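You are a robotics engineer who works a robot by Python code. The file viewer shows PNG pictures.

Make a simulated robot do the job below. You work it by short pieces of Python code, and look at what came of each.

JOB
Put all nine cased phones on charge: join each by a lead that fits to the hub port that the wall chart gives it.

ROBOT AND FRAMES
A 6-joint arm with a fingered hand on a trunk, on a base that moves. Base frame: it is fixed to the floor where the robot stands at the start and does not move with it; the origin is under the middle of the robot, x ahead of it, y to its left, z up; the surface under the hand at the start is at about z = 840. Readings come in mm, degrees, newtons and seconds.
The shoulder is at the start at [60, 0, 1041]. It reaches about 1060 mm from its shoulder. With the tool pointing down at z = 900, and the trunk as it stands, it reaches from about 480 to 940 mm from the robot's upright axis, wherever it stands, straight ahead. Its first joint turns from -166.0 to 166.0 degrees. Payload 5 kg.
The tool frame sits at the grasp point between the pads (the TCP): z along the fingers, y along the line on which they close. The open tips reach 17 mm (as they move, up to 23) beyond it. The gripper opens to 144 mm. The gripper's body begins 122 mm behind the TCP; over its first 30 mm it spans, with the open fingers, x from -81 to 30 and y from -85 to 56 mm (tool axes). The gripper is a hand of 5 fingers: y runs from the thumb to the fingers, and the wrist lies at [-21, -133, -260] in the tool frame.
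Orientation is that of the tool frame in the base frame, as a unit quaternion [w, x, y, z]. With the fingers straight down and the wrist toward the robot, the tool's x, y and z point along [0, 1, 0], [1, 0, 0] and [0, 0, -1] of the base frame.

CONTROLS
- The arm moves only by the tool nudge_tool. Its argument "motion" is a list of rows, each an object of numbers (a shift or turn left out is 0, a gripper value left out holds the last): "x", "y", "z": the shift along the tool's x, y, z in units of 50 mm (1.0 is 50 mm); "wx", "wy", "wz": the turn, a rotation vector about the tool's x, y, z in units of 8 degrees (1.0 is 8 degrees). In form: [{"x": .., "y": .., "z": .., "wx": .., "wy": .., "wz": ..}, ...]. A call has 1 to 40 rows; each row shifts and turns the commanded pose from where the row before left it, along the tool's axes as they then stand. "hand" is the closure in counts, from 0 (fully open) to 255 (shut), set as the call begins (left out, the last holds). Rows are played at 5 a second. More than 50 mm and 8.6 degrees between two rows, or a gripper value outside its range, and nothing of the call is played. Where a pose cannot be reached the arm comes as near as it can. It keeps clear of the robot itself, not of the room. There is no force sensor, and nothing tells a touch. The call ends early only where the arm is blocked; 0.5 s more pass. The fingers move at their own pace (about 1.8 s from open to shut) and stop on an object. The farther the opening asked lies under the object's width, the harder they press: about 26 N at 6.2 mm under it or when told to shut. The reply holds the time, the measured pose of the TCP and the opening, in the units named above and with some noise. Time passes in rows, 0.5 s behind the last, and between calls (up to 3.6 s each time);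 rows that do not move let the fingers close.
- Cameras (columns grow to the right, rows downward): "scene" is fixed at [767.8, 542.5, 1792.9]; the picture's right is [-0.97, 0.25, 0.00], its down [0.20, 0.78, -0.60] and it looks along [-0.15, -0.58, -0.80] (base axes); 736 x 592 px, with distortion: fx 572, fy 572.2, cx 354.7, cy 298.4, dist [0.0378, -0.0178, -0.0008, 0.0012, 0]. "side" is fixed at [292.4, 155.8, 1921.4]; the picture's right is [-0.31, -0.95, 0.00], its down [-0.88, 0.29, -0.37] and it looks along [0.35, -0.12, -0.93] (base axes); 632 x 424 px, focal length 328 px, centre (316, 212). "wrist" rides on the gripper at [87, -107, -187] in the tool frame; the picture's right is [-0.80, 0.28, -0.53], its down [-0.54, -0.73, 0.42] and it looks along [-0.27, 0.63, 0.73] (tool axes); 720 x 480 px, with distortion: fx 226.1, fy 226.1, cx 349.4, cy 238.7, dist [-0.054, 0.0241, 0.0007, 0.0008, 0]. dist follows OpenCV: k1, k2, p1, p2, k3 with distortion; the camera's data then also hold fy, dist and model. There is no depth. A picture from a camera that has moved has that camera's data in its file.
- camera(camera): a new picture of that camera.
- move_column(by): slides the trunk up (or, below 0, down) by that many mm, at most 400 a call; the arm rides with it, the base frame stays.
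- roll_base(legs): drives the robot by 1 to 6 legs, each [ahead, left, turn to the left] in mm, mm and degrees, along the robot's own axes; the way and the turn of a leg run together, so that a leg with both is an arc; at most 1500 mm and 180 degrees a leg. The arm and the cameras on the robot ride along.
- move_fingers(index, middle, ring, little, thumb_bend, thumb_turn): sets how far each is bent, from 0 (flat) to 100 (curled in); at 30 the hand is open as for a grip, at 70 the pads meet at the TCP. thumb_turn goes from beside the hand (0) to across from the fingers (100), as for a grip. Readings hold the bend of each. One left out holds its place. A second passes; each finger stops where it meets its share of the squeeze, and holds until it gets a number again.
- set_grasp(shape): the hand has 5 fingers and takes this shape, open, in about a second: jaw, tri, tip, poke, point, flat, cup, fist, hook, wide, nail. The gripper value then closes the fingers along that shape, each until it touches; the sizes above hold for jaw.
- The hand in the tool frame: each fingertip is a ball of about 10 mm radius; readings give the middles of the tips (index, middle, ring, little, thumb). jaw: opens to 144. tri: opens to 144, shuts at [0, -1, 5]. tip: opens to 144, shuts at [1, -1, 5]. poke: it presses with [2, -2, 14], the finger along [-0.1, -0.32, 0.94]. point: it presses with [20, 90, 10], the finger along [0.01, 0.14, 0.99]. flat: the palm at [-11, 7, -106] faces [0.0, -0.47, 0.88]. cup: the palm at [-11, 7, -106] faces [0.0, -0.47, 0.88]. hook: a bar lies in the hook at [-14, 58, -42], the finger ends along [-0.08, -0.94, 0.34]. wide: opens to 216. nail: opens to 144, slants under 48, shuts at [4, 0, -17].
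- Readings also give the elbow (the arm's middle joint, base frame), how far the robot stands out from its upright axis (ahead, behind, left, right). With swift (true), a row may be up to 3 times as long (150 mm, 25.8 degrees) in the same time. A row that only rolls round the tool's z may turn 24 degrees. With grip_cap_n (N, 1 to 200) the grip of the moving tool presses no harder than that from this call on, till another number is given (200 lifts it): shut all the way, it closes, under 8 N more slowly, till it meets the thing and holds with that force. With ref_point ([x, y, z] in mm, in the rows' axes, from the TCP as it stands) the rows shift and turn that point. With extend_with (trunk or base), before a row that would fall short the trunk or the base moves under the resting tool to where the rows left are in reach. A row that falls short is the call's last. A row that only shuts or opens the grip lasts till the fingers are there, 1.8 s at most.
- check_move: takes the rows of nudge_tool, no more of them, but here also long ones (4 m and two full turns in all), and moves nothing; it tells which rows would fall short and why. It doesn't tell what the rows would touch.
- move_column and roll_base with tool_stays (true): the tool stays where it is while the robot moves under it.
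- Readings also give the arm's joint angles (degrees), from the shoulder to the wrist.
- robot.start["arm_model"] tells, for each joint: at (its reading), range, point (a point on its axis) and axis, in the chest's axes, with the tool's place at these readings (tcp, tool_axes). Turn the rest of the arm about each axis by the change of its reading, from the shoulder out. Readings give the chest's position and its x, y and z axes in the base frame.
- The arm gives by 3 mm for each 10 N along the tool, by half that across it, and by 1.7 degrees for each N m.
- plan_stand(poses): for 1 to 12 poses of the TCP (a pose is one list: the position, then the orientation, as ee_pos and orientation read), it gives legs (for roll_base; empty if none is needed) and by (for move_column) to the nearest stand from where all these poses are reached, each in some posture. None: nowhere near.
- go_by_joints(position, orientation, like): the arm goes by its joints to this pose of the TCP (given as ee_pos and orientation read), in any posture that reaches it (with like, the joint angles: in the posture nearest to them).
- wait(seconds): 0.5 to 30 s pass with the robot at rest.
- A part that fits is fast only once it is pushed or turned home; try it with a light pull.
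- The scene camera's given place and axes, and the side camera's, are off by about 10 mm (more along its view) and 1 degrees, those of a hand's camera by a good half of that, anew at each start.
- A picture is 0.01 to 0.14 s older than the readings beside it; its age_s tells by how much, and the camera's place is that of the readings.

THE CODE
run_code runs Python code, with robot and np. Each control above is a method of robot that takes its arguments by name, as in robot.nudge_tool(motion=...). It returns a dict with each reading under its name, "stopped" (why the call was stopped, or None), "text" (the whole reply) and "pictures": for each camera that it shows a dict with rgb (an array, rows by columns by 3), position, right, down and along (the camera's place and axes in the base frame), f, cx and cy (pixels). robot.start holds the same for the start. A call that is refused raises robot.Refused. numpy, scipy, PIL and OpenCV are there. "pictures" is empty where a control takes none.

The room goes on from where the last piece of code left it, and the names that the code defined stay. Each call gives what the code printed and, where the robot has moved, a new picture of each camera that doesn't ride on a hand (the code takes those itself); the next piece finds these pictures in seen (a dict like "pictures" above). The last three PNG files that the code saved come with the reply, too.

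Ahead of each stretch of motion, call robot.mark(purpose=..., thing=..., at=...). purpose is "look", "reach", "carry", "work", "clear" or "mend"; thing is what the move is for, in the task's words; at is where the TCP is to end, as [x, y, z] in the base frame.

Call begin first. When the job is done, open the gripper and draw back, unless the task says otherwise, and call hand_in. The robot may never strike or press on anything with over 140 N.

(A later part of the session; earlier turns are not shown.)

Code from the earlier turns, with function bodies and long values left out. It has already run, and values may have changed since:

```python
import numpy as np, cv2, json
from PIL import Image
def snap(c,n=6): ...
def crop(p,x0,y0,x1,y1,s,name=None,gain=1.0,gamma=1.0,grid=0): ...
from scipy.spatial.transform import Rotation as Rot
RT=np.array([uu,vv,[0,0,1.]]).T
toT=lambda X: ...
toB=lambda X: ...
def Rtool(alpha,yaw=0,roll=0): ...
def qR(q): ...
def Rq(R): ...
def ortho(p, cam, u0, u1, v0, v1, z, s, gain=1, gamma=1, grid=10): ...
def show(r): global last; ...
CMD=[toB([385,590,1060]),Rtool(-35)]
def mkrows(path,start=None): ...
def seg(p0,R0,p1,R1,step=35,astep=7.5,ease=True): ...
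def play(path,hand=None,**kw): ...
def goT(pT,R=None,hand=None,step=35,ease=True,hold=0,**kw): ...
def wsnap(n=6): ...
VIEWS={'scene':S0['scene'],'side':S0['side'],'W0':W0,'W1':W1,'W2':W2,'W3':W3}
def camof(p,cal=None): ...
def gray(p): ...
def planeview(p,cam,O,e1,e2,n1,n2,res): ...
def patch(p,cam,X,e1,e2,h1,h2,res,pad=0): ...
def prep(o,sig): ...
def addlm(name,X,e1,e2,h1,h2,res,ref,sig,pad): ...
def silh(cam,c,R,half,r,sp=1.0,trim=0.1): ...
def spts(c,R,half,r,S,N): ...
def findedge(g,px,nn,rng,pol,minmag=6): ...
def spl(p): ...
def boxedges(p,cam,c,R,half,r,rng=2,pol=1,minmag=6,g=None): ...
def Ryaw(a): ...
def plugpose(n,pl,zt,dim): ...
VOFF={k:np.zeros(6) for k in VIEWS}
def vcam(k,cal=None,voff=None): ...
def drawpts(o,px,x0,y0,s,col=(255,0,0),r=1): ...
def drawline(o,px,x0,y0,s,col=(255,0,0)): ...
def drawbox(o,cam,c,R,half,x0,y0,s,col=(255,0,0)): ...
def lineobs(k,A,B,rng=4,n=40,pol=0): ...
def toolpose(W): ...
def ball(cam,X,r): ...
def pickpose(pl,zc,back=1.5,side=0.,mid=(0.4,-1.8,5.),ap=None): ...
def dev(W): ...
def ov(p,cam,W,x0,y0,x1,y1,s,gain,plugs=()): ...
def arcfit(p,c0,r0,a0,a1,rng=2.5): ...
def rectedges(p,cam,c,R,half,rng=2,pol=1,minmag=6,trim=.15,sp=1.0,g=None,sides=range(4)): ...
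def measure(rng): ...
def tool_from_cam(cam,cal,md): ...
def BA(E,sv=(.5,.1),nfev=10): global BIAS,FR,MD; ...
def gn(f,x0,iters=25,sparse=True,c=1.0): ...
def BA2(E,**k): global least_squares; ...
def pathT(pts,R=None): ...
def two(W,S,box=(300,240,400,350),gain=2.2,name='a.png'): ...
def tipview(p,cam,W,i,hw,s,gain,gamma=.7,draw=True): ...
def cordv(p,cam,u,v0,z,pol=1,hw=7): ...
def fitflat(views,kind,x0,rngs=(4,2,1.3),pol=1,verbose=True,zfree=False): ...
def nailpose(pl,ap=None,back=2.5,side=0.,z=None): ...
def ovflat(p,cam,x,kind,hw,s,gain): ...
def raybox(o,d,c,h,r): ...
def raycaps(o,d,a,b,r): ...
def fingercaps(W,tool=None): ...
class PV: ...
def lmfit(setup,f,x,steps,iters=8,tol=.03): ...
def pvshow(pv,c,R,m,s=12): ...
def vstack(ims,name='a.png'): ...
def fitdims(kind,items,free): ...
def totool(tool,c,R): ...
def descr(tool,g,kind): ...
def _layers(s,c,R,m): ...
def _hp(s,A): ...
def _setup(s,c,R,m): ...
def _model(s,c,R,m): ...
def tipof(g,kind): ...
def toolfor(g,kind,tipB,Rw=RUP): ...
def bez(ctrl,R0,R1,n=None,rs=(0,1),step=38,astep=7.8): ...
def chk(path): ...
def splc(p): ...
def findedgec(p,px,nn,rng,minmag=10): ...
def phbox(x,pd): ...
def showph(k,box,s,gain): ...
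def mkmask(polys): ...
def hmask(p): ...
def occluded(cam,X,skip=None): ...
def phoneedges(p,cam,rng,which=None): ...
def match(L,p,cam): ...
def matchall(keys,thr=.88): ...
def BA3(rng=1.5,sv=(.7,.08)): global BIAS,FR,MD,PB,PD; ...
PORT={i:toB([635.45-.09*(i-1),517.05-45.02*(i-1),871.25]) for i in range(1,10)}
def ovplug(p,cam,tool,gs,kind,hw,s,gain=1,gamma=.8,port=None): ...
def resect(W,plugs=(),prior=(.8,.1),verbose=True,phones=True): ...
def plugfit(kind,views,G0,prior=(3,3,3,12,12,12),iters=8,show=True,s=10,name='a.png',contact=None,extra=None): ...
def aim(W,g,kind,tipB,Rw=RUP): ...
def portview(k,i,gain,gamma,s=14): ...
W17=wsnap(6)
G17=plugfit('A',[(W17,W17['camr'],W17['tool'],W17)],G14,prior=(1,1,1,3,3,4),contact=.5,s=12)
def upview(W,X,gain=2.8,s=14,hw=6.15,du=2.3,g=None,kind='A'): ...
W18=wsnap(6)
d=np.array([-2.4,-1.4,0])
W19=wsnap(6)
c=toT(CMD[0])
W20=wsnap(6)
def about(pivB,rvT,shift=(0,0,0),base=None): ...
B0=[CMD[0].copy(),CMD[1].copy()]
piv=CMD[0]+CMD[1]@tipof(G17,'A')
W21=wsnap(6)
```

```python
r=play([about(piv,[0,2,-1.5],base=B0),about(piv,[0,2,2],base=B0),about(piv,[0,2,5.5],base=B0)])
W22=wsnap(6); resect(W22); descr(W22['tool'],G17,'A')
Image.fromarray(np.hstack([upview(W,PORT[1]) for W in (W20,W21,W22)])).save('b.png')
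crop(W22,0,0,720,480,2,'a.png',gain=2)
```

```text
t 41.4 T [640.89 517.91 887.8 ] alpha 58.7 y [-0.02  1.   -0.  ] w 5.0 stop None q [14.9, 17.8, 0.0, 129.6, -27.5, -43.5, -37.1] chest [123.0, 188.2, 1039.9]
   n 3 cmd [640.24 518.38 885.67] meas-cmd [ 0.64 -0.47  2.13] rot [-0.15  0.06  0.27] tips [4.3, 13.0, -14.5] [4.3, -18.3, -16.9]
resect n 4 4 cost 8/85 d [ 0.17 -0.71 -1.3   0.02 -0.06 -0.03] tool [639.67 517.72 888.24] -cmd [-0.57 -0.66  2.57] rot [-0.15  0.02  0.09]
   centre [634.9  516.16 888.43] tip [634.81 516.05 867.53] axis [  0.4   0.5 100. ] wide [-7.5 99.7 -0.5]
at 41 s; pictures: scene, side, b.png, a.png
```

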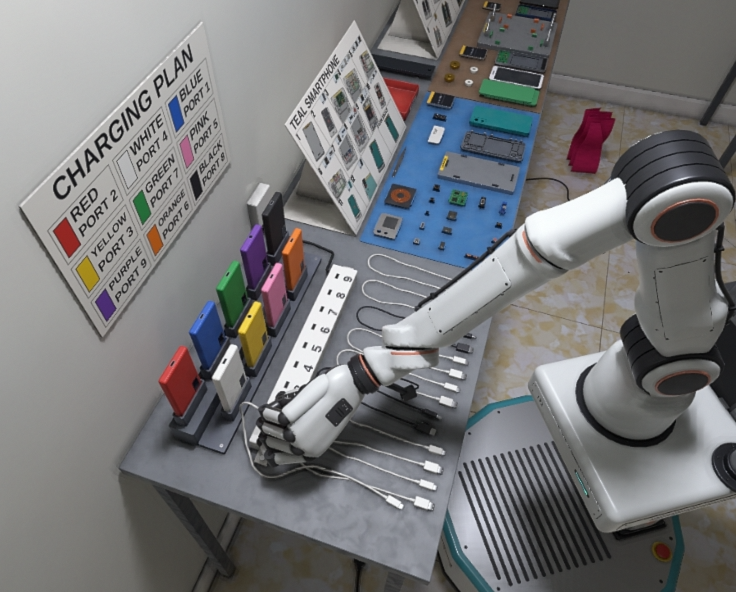

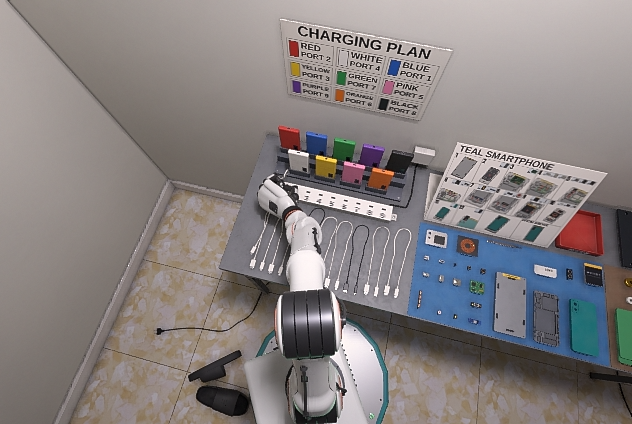

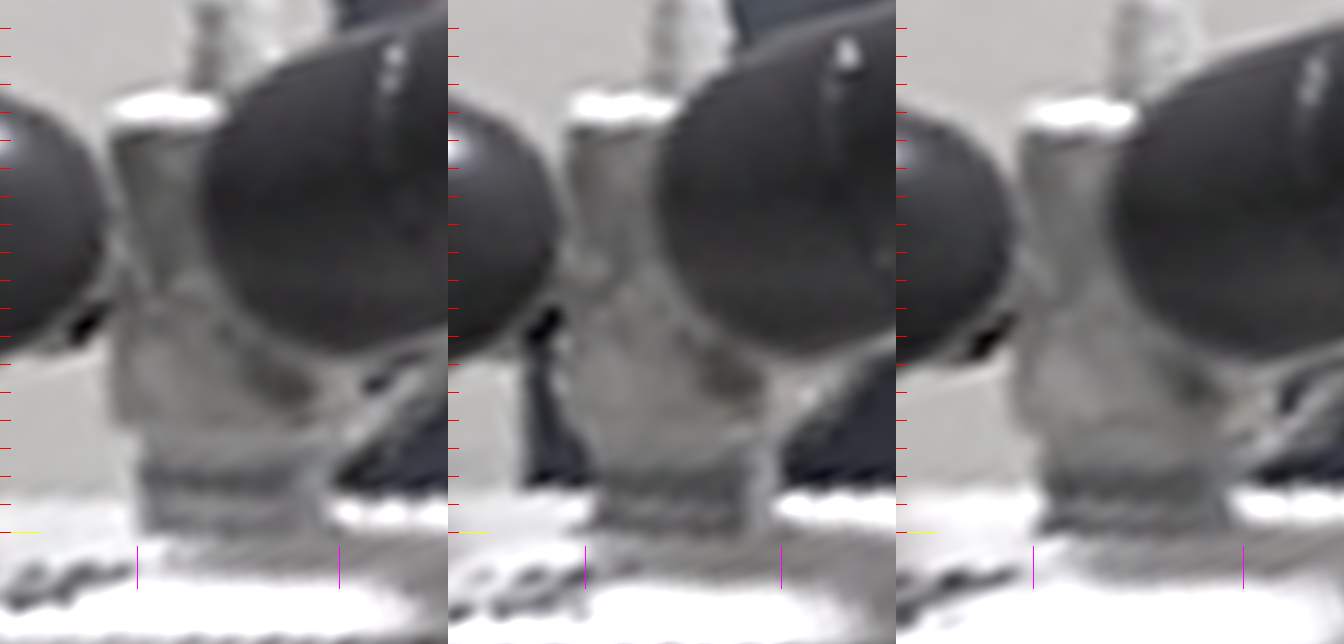

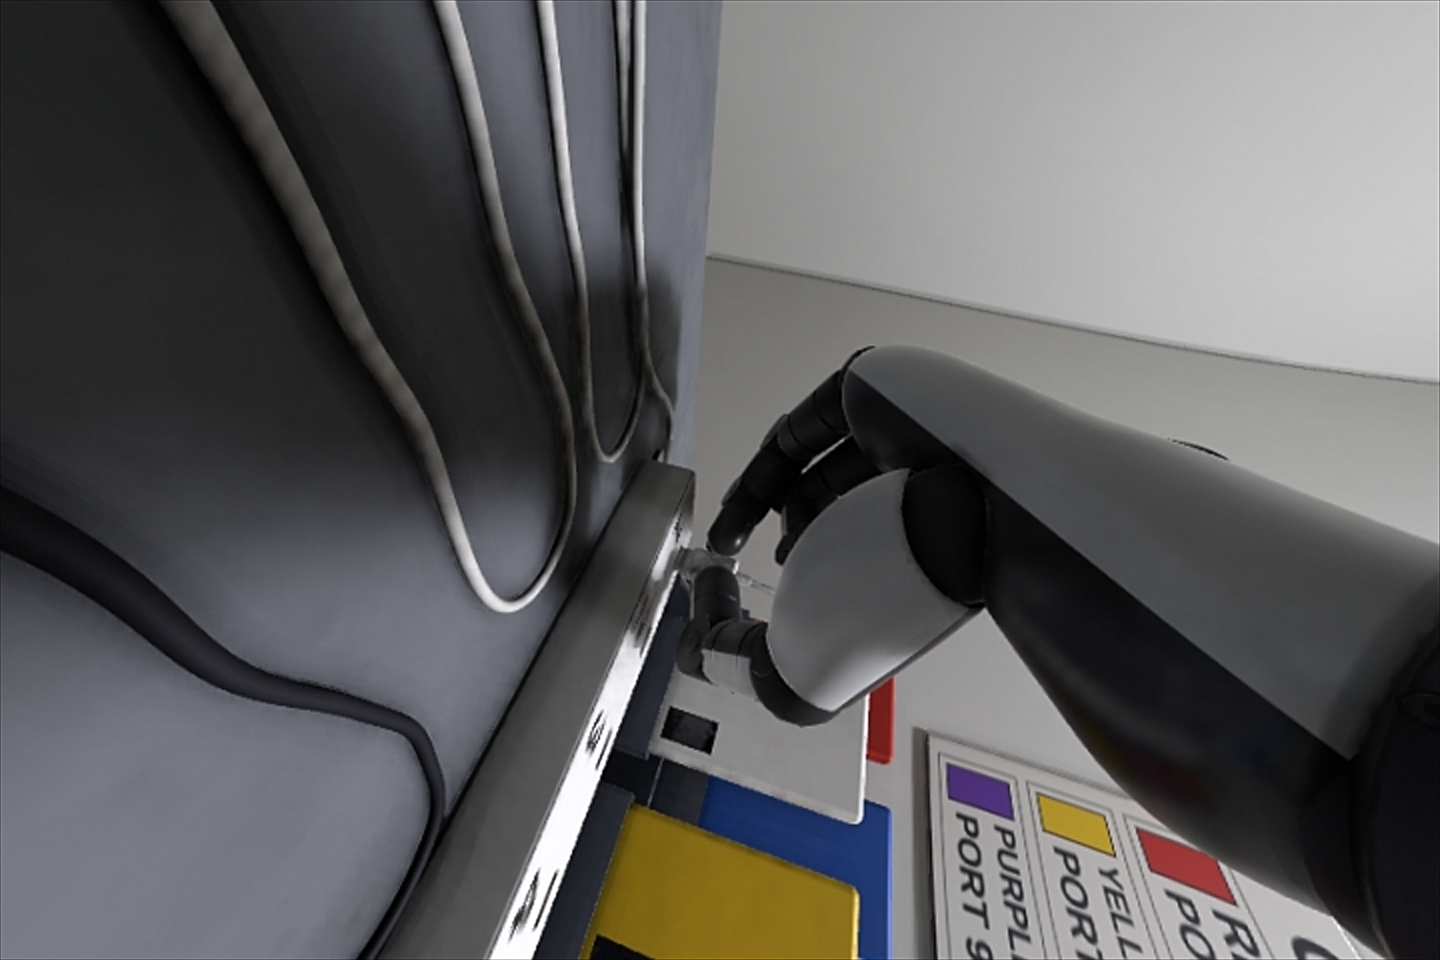

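```python
r=play([about(piv,[0,2,3],[.3,0,-1],base=B0),about(piv,[0,2,1],[.8,0,-2.8],base=B0)],hand=255,grip_cap_n=26)
W23=wsnap(6); resect(W23); descr(W23['tool'],G17,'A')
Image.fromarray(np.hstack([upview(W,PORT[1]) for W in (W21,W22,W23)])).save('b.png')
```

```text
t 42.2 T [641.02 517.52 887.4 ] alpha 59.0 y [0.06 1.   0.  ] w 5.0 stop None q [12.3, 17.7, 0.0, 130.2, -17.2, -41.8, -43.3] chest [122.8, 189.9, 1040.7]
   n 2 cmd [641.16 518.02 882.87] meas-cmd [-0.13 -0.5   4.53] rot [ 0.07 -0.18 -0.01] tips [4.0, 11.6, -15.8] [3.1, -17.2, -17.5]
resect n 3 4 cost 10/80 d [ 1.15 -0.36  0.03  0.04  0.02 -0.02] tool [640.83 517.45 887.17] -cmd [-0.33 -0.57  4.3 ] rot [ 0.16 -0.16  0.11]
   centre [635.95 516.27 887.33] tip [635.92 516.25 866.43] axis [  0.1   0.1 100. ] wide [  0.3 100.   -0.1]
at 42 s; pictures: scene, side, b.png
```

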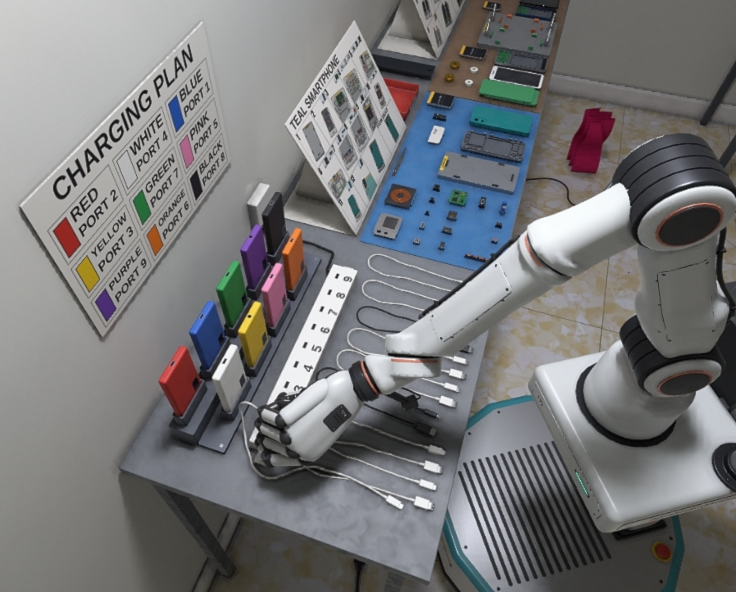

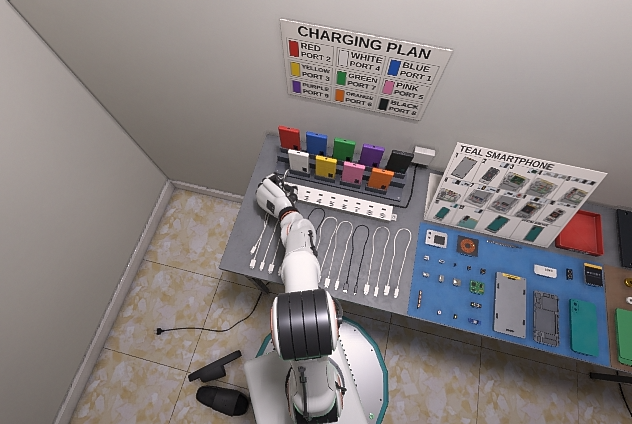

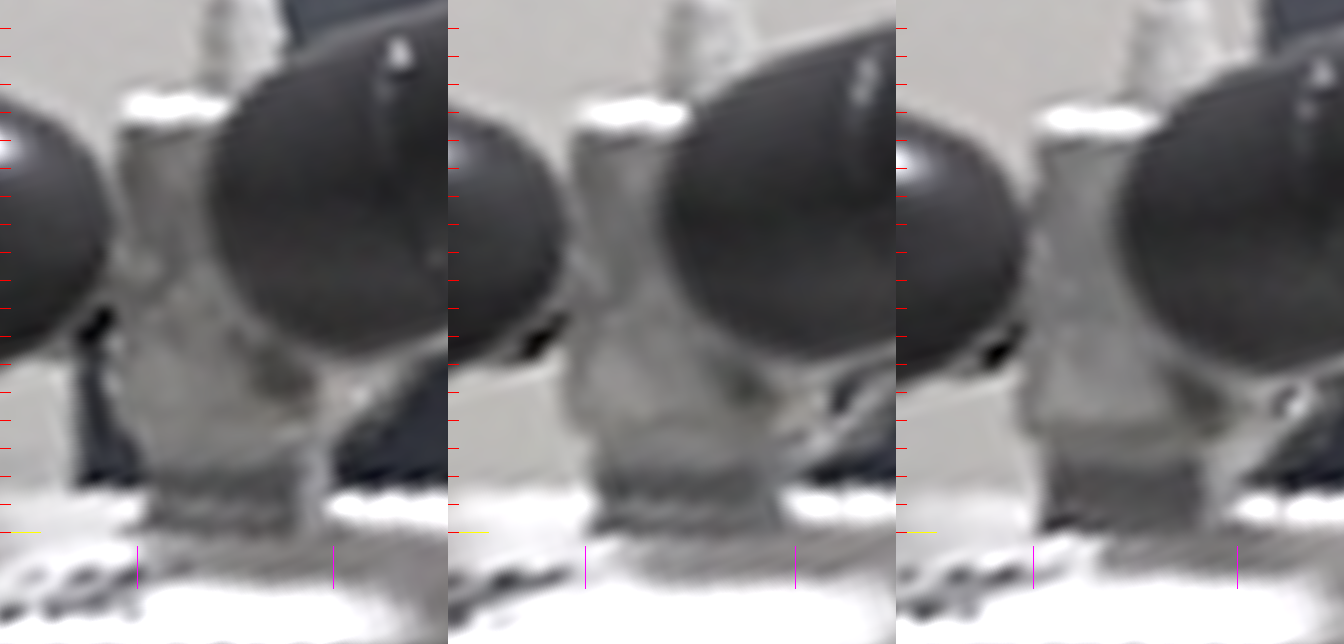

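```python
robot.mark(purpose='mend',thing='hub plug of the first lead into port 1',at=(CMD[0]+[0,0,10]).tolist())
c=toT(CMD[0])
r=play(pathT([c+[-.5,0,5],c+[-1,0,11]]))
W24=wsnap(8); resect(W24)
G24=plugfit('A',[(W24,W24['camr'],W24['tool'],W24)],G17,prior=(1.5,1.5,1.5,4,8,6),contact=.7,s=12); descr(W24['tool'],G24,'A')
Image.fromarray(np.hstack([upview(W,PORT[1]) for W in (W17,W23,W24)])).save('b.png')
Image.fromarray(np.array(Image.open('a.png'))).save('c.png')
```

```text
t 43.1 T [640.41 517.72 893.4 ] alpha 58.8 y [0.06 1.   0.  ] w 4.3 stop None q [12.2, 16.4, 0.0, 130.3, -18.2, -40.3, -42.8] chest [123.3, 189.8, 1040.7]
   n 2 cmd [640.16 518.02 893.87] meas-cmd [ 0.26 -0.3  -0.47] rot [ 0.13 -0.    0.06] tips [4.0, 11.6, -15.8] [3.8, -18.2, -17.3]
resect n 4 4 cost 15/80 d [ 0.88  0.62 -1.55  0.04 -0.04  0.03] tool [639.3  517.44 894.29] -cmd [-0.85 -0.58  0.41] rot [-0.01  0.15  0.01]
plugfit d [-0.09 -0.55  0.63 -2.07  3.25 -3.14] cost 4.05 c [ 2.72 -2.04 -4.67] tip [21.22 -1.    4.99] balls [ 3.33 14.02 10.19] [  5.69 -15.67  11.99]
   centre [633.79 515.72 894.39] tip [632.49 516.82 873.56] axis [ 6.2 -5.3 99.7] wide [ 4.3 99.8  5. ]
at 43 s; pictures: scene, side, b.png
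```

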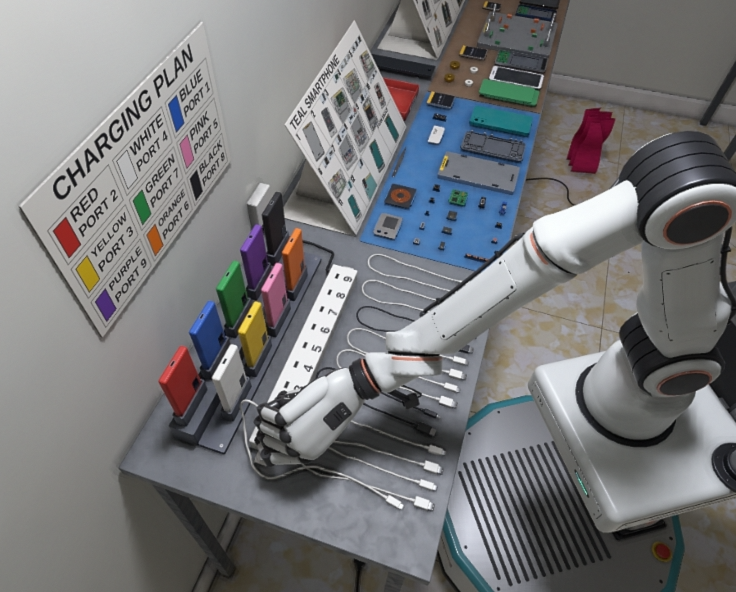

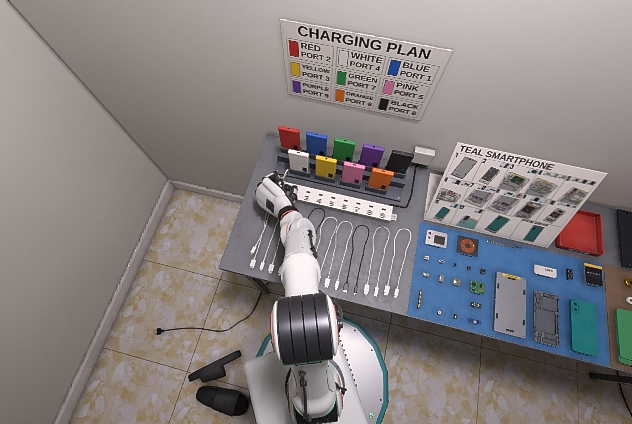

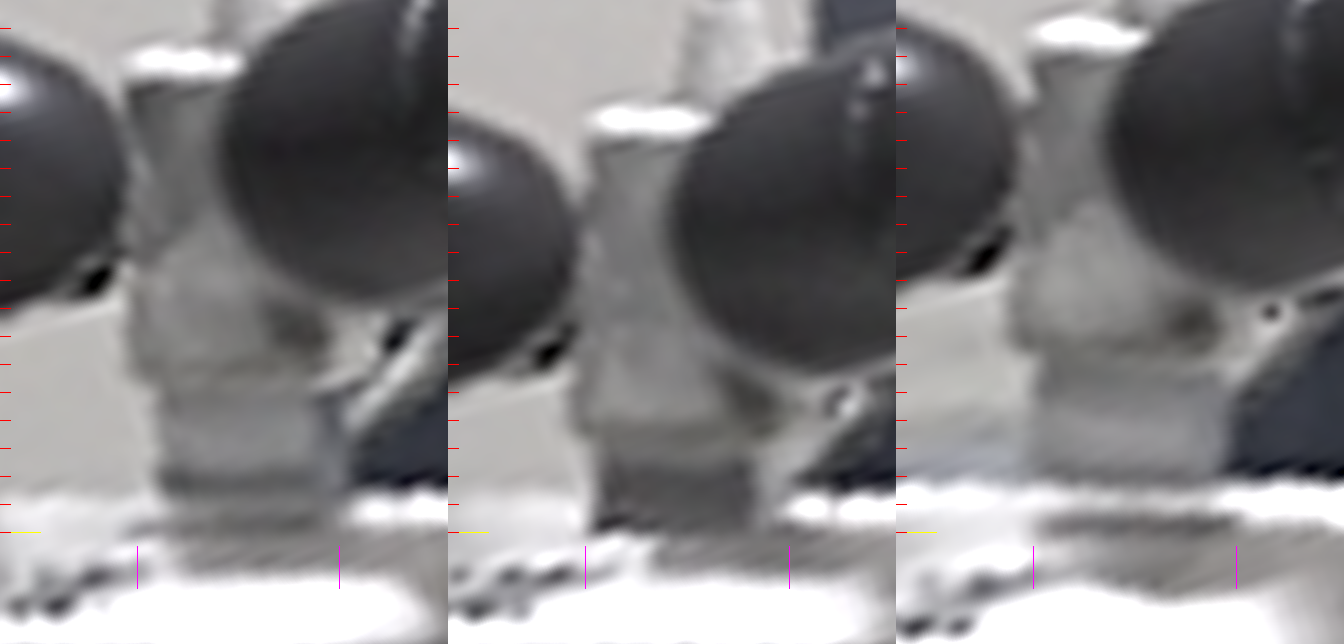

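```python
pl_=toB([590,530,945]); Rl=Rtool(5)
robot.mark(purpose='look',thing='hub plug of the first lead',at=pl_.tolist())
path=bez([CMD[0],CMD[0]+[0,0,45],pl_],CMD[1],Rl,n=11); chk(path)
r=play(path)
W25=wsnap(8); S25=snap('scene',10); resect(W25,['A3','C3'])
vs=[(W25,W25['camr'],W25['tool'],W25),(S25,camof(S25),W25['tool'],W25)]
G25=plugfit('A',vs,G24,prior=(4,4,4,10,12,10),s=12,iters=12); descr(W25['tool'],G25,'A')
Image.fromarray(np.array(Image.open('a.png'))).save('b.png')
```

```text
rows 11 max joint step 26 smin 0.15 [  13.   12.   94. -120.  -67.  -37.] [ 18.  22. 129. -25. -26.  99.] cam z min 932
t 46.0 T [589.36 528.53 944.1 ] alpha 5.2 y [ 0.  1. -0.] w 4.5 stop None q [18.3, 21.9, 0.0, 94.5, -119.5, -66.2, 98.9] chest [124.1, 189.3, 1041.0]
   n 11 cmd [590. 530. 945.] meas-cmd [-0.64 -1.47 -0.9 ] rot [-0.25 -0.21 -0.04] tips [5.3, 12.4, -15.1] [5.1, -17.6, -16.6]
resect n 5 6 cost 34/225 d [-0.88  0.8   0.14 -0.04  0.08  0.03] tool [589.18 528.5  944.88] -cmd [-0.82 -1.5  -0.12] rot [-0.15 -0.15  0.01]
plugfit d [-0.04 -0.29 -0.1  -3.58  1.49  1.56] cost 2.27 c [ 2.72 -2.33 -4.56] tip [21.49 -1.84  4.63] balls [ 1.97 14.31 11.22] [  3.51 -15.69  11.21]
   centre [586.06 526.18 949.18] tip [568.19 526.63 938.34] axis [85.5 -2.2 51.8] wide [ 4.2 99.9 -2.7]
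at 46 s; pictures: scene, side
```

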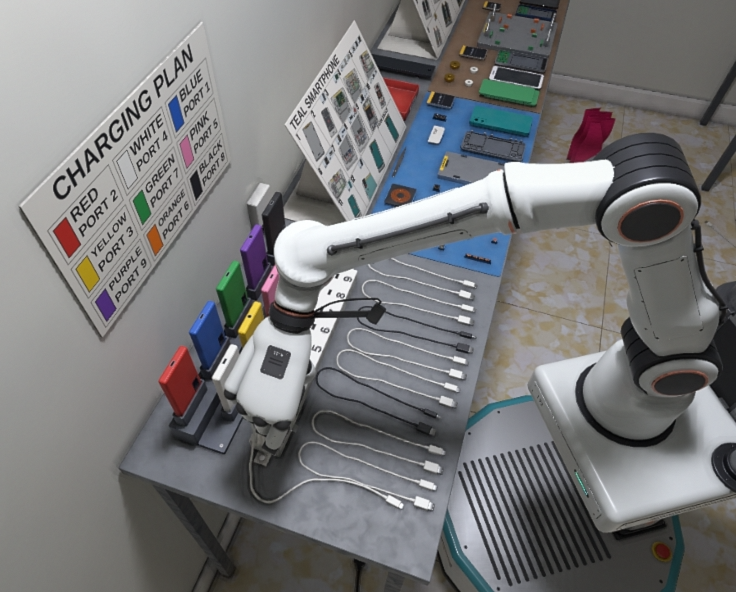

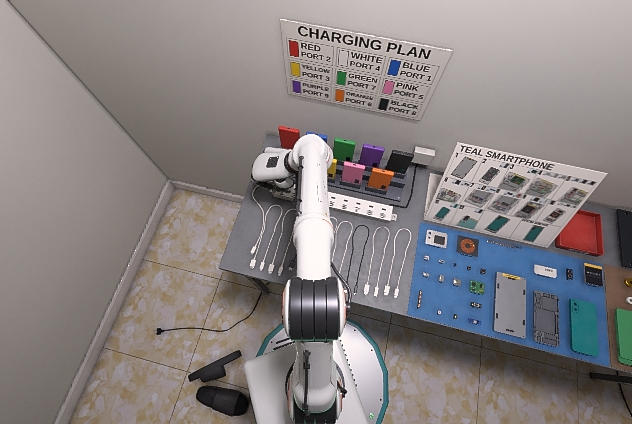

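```python
def save(o,name):
    import os
    if os.path.exists(name): os.remove(name)
    Image.fromarray(o).save(name)
def vstack(ims,name='a.png'):
    w=max(i.shape[1] for i in ims); o=np.vstack([np.pad(i,((0,4),(0,w-i.shape[1]),(0,0))) for i in ims])
    if o.shape[1]>1600 or o.shape[0]>1600: k=1600/max(o.shape[:2]); o=cv2.resize(o,None,fx=k,fy=k,interpolation=cv2.INTER_AREA)
    save(o,name)
G25=plugfit('A',vs,G25,prior=(4,4,4,10,12,10),s=12,iters=6)
crop(W25,0,0,720,480,2,'b.png',gain=2)
VIEWS['W25']=W25; VOFF['W25']=W25['d'].copy()
save(np.hstack([ovplug(S25,camof(S25),W25['tool'],[G25],'A',22,16,1.3)]),'c.png')
```

```text
plugfit d [ 0.   -0.05  0.09 -1.37  0.03 -0.02] cost 2.28 c [ 2.76 -2.37 -4.64] tip [21.53 -1.88  4.53] balls [ 1.96 14.09 11.48] [  3.5  -15.9   10.75]
at 46 s; pictures: a.png, b.png, c.png
```

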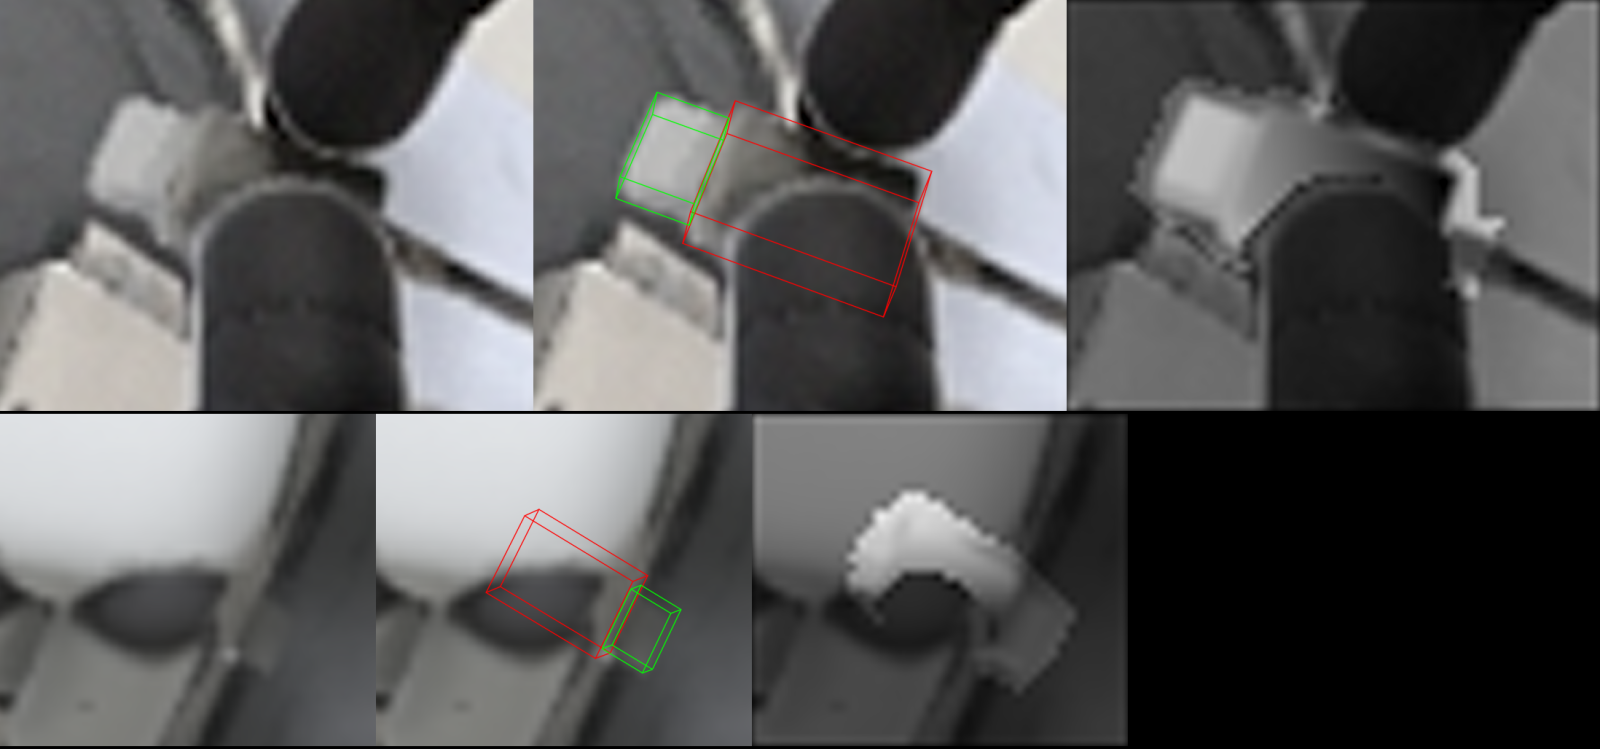

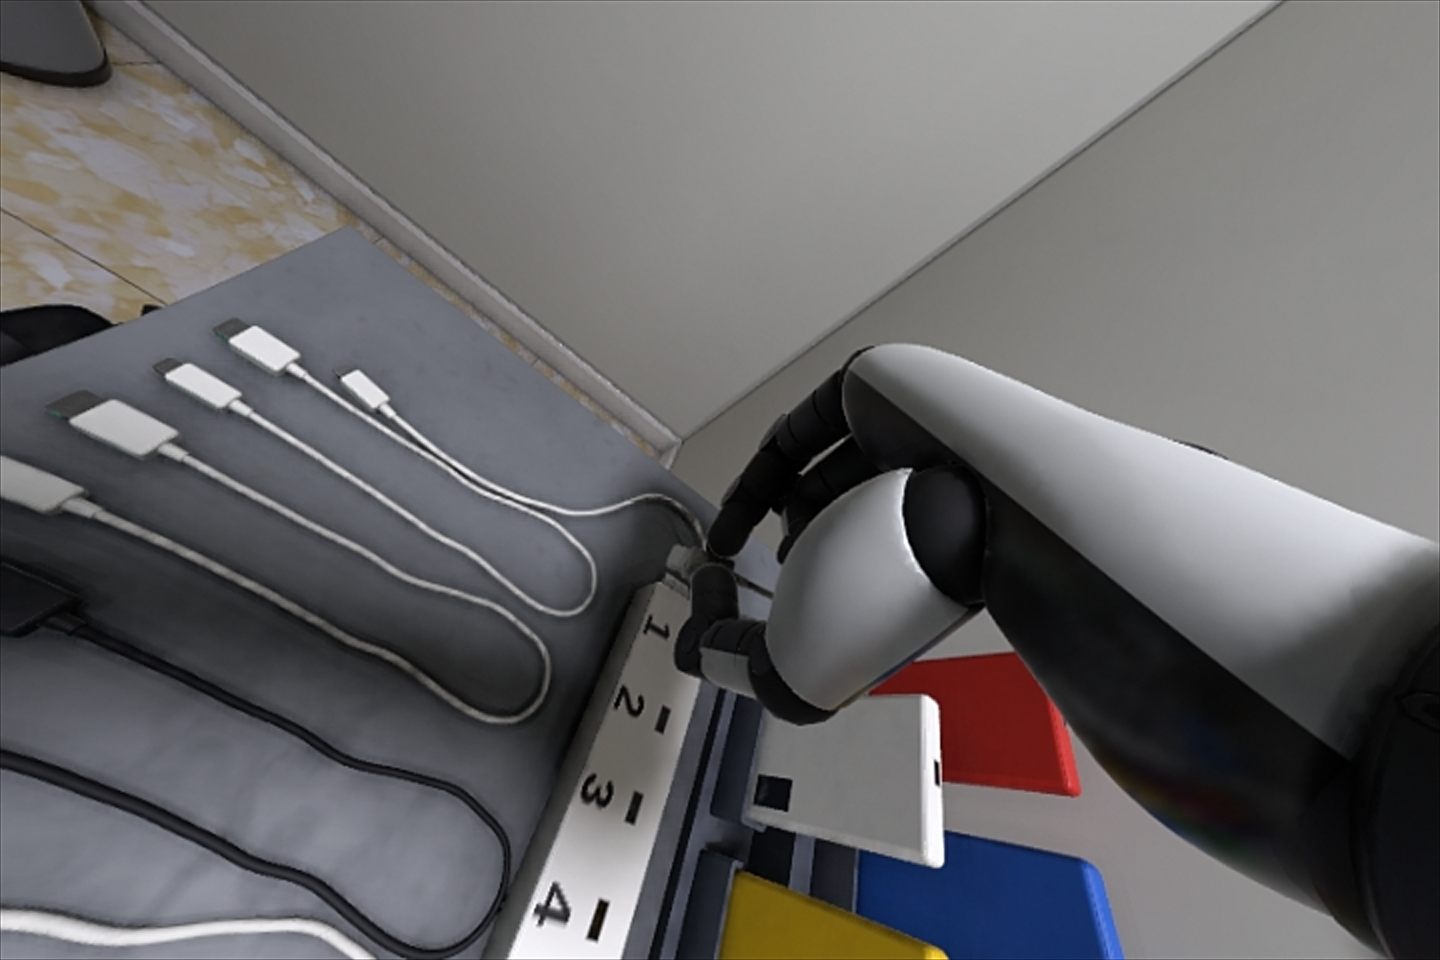

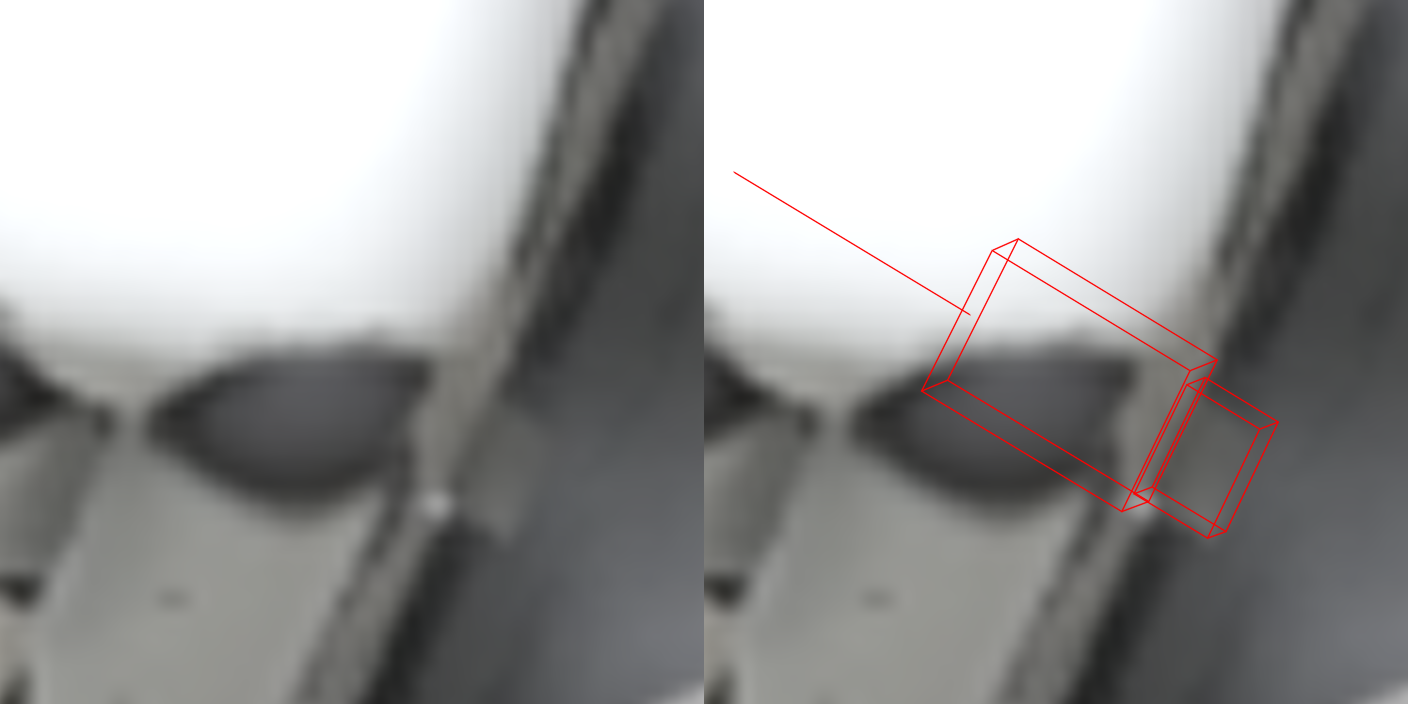

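```python
W25b=wsnap(20); W25['f32']=(W25['f32']*8+W25b['f32']*20)/28
for k in ('g','spl','splc','gs'): W25.pop(k,None)
r1=np.hstack([portview('W25',i,2.2,1,18) for i in (2,3,4)]); r2=np.hstack([portview('W25',i,9,.8,18) for i in (2,3,4)])
r3=np.hstack([crop(W25,285,440,315,478,12,gain=6,gamma=.8),crop(W25,455,368,485,406,12,gain=2.2),crop(W25,15,182,75,220,12,gain=2.2)])
vstack([r1,r2,r3],'a.png')
S25b=snap('scene',20); S25['f32']=(S25['f32']*10+S25b['f32']*20)/30
for k in ('g','spl','splc','gs'): S25.pop(k,None)
o=ovplug(S25,camof(S25),W25['tool'],[G25],'A',22,16,2.6,gamma=1.5); save(o,'b.png')
```

```text
at 46 s; pictures: a.png, b.png
```

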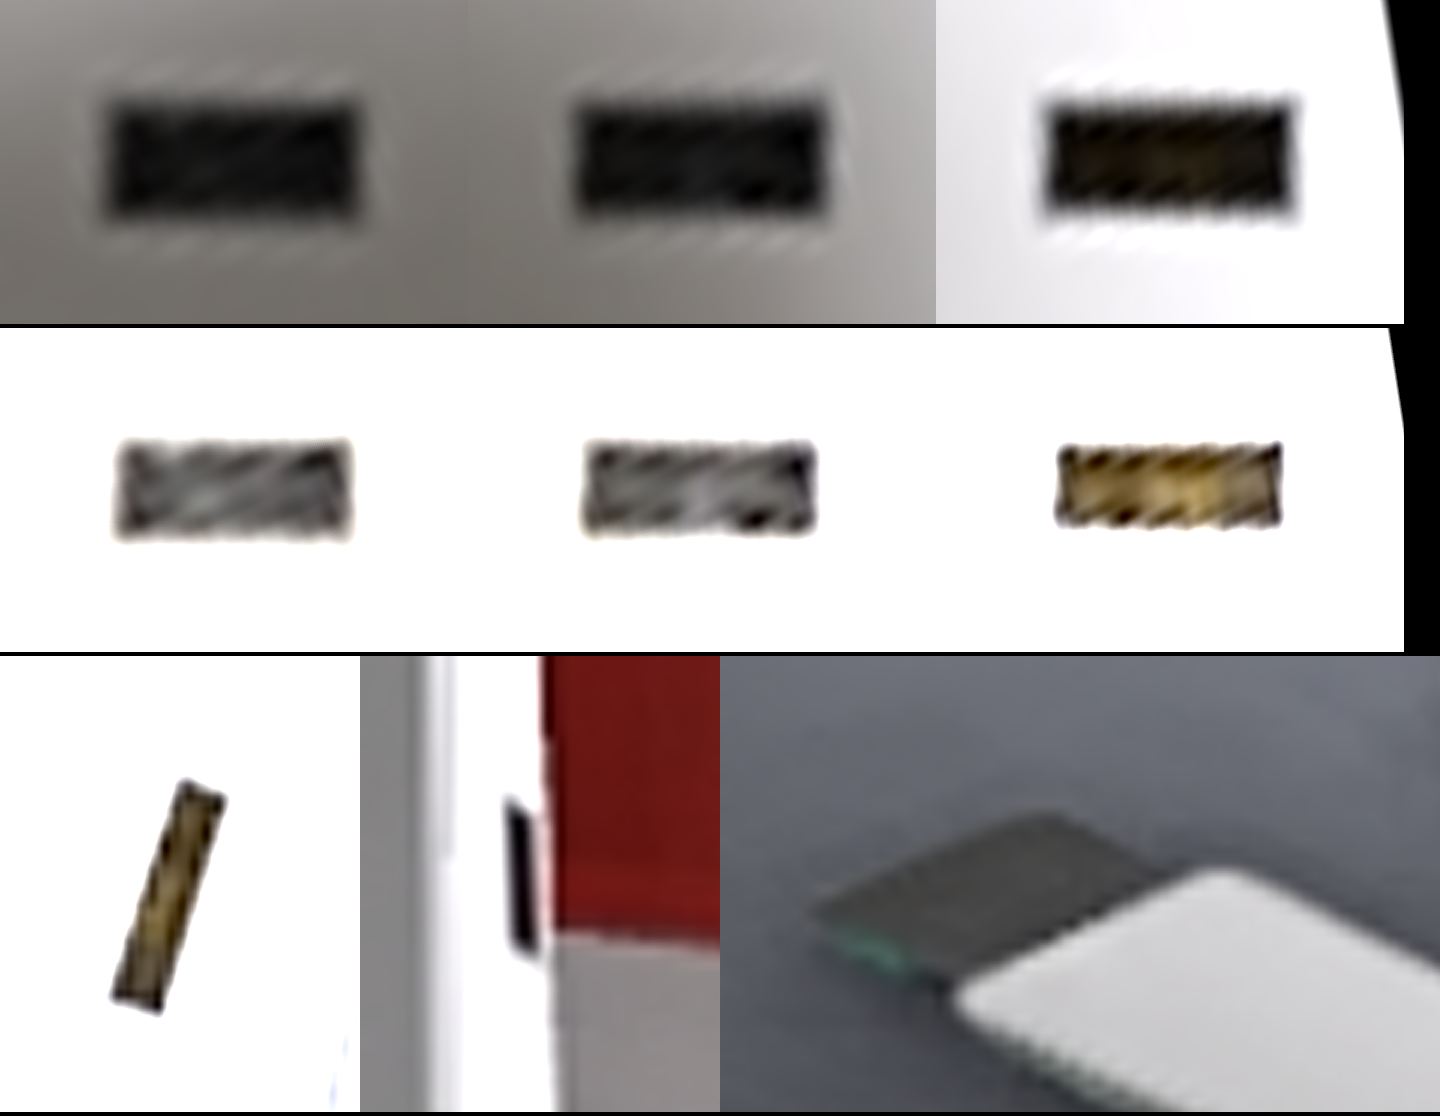

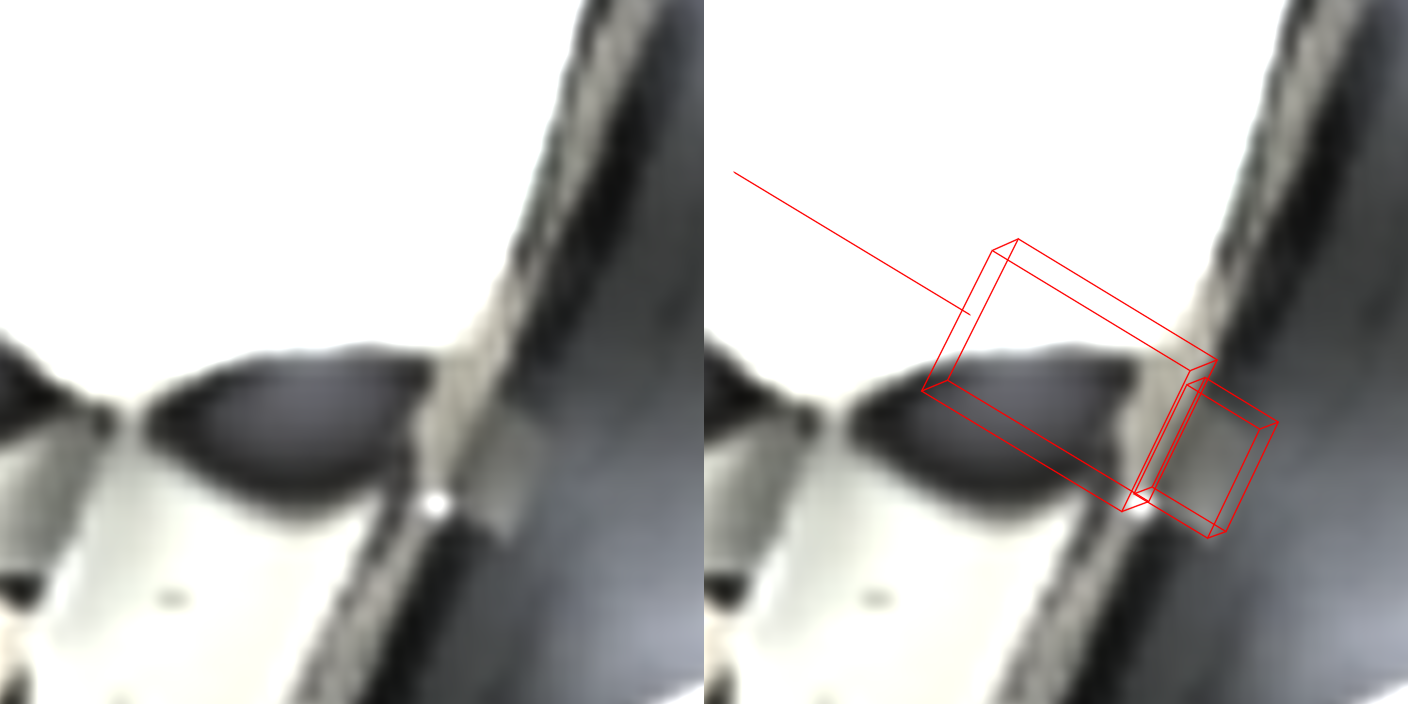

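```python
Gc=(G25[0]+np.array([-.15,.2,.35]),G25[1]@Rot.from_euler('x',3,degrees=True).as_matrix())
descr(W20['tool'],Gc,'A')
tg=PORT[1]+toB([-7,0,3]); p,R=toolfor(Gc,'A',tg); p=p-toB([-.85,-1.0,.2]); print(toT(p),(RT.T@R).round(2))
robot.mark(purpose='mend',thing='hub plug of the first lead into port 1',at=p.tolist())
path=bez([CMD[0],p+[0,0,45],p],CMD[1],R,n=13); chk(path)
path+=[(p+[0,0,-k],R) for k in (2,4,6)]
r=play(path)
W26=wsnap(8); resect(W26); descr(W26['tool'],Gc,'A')
save(np.hstack([upview(W18,PORT[1]),upview(W24,PORT[1]),upview(W26,PORT[1]+toB([-7,0,0]))]),'b.png')
```

```text
centre [633.48 515.82 889.08] tip [632.3  516.44 868.22] axis [ 5.6 -2.9 99.8] wide [ 8.9 99.6  2.4]
[634.26 520.3  895.36] [[-0.44 -0.01  0.9 ]
 [-0.03  1.    0.  ]
 [-0.9  -0.02 -0.44]]
   rows 13 max joint step 22 smin 0.16 [  13.   12.   95. -120.  -64.  -47.] [ 18.  21. 132. -17. -28.  96.] cam z min 902
t 49.7 T [634.04 520.03 889.5 ] alpha 64.1 y [-0.02  1.   -0.03] w 0.0 stop None q [13.1, 18.1, 0.0, 132.6, -16.6, -48.9, -47.2] chest [123.8, 189.4, 1041.0]
   n 16 cmd [634.26 520.3  889.36] meas-cmd [-0.23 -0.27  0.14] rot [-0.13 -0.1   0.24] tips [4.7, 8.0, -14.9] [3.6, -9.6, -17.0]
resect n 4 4 cost 7/81 d [ 1.13 -0.74  0.68  0.11 -0.03  0.03] tool [633.39 519.43 889.82] -cmd [-0.87 -0.87  0.46] rot [-0.18 -0.08  0.06]
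   centre [628.43 517.17 889.41] tip [628.46 517.11 868.51] axis [ -0.1   0.3 100. ] wide [ -0.1 100.   -0.3]
at 50 s; pictures: scene, side, b.png
```

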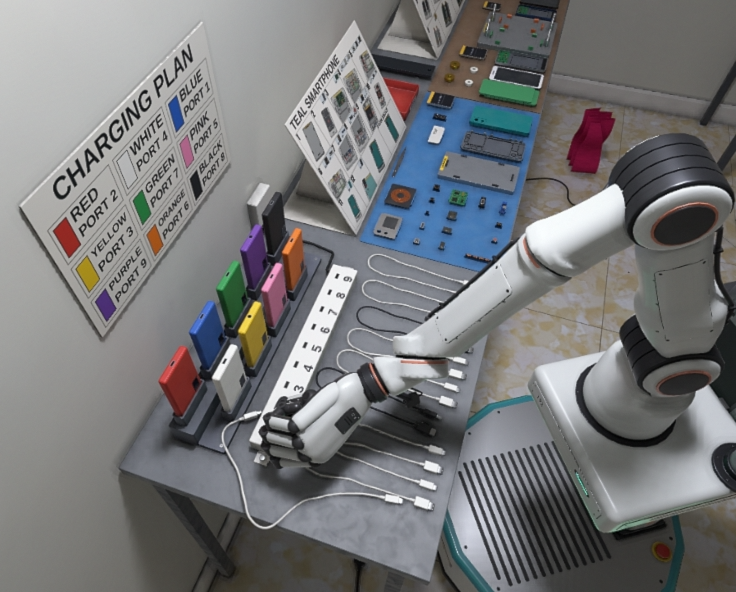

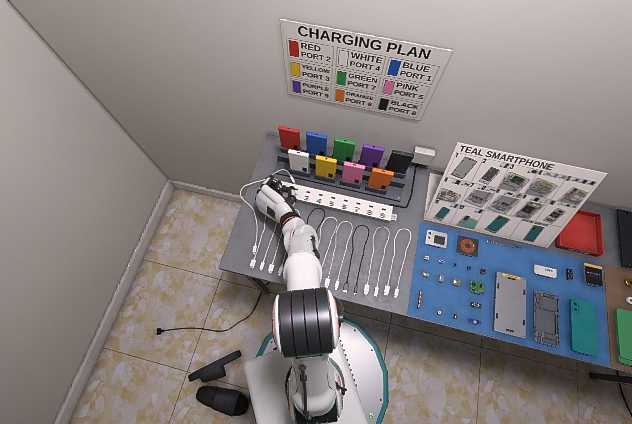

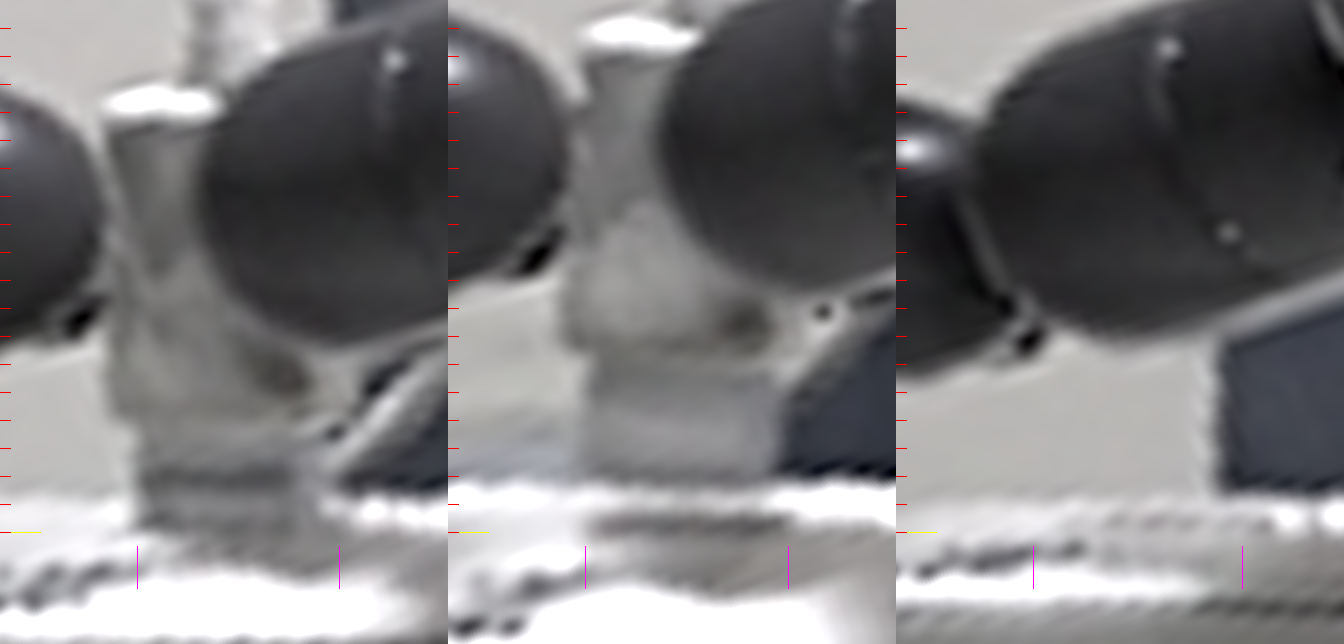

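```python
S26=snap('scene',8); D26=snap('side',8)
crop(S26,190,370,460,560,5,'a.png',grid=20)
crop(D26,225,150,330,280,8,'b.png',grid=20)
print(toT(camof(S26).onz(np.array([[259.,413],[247,417],[222,437],[255,527],[393,499]]),846)))
```

```text
[[666.32 484.51 846.  ]
 [683.39 498.56 846.  ]
 [708.45 547.07 846.  ]
 [590.3  666.33 846.  ]
 [394.74 553.36 846.  ]]
at 50 s; pictures: a.png, b.png
```

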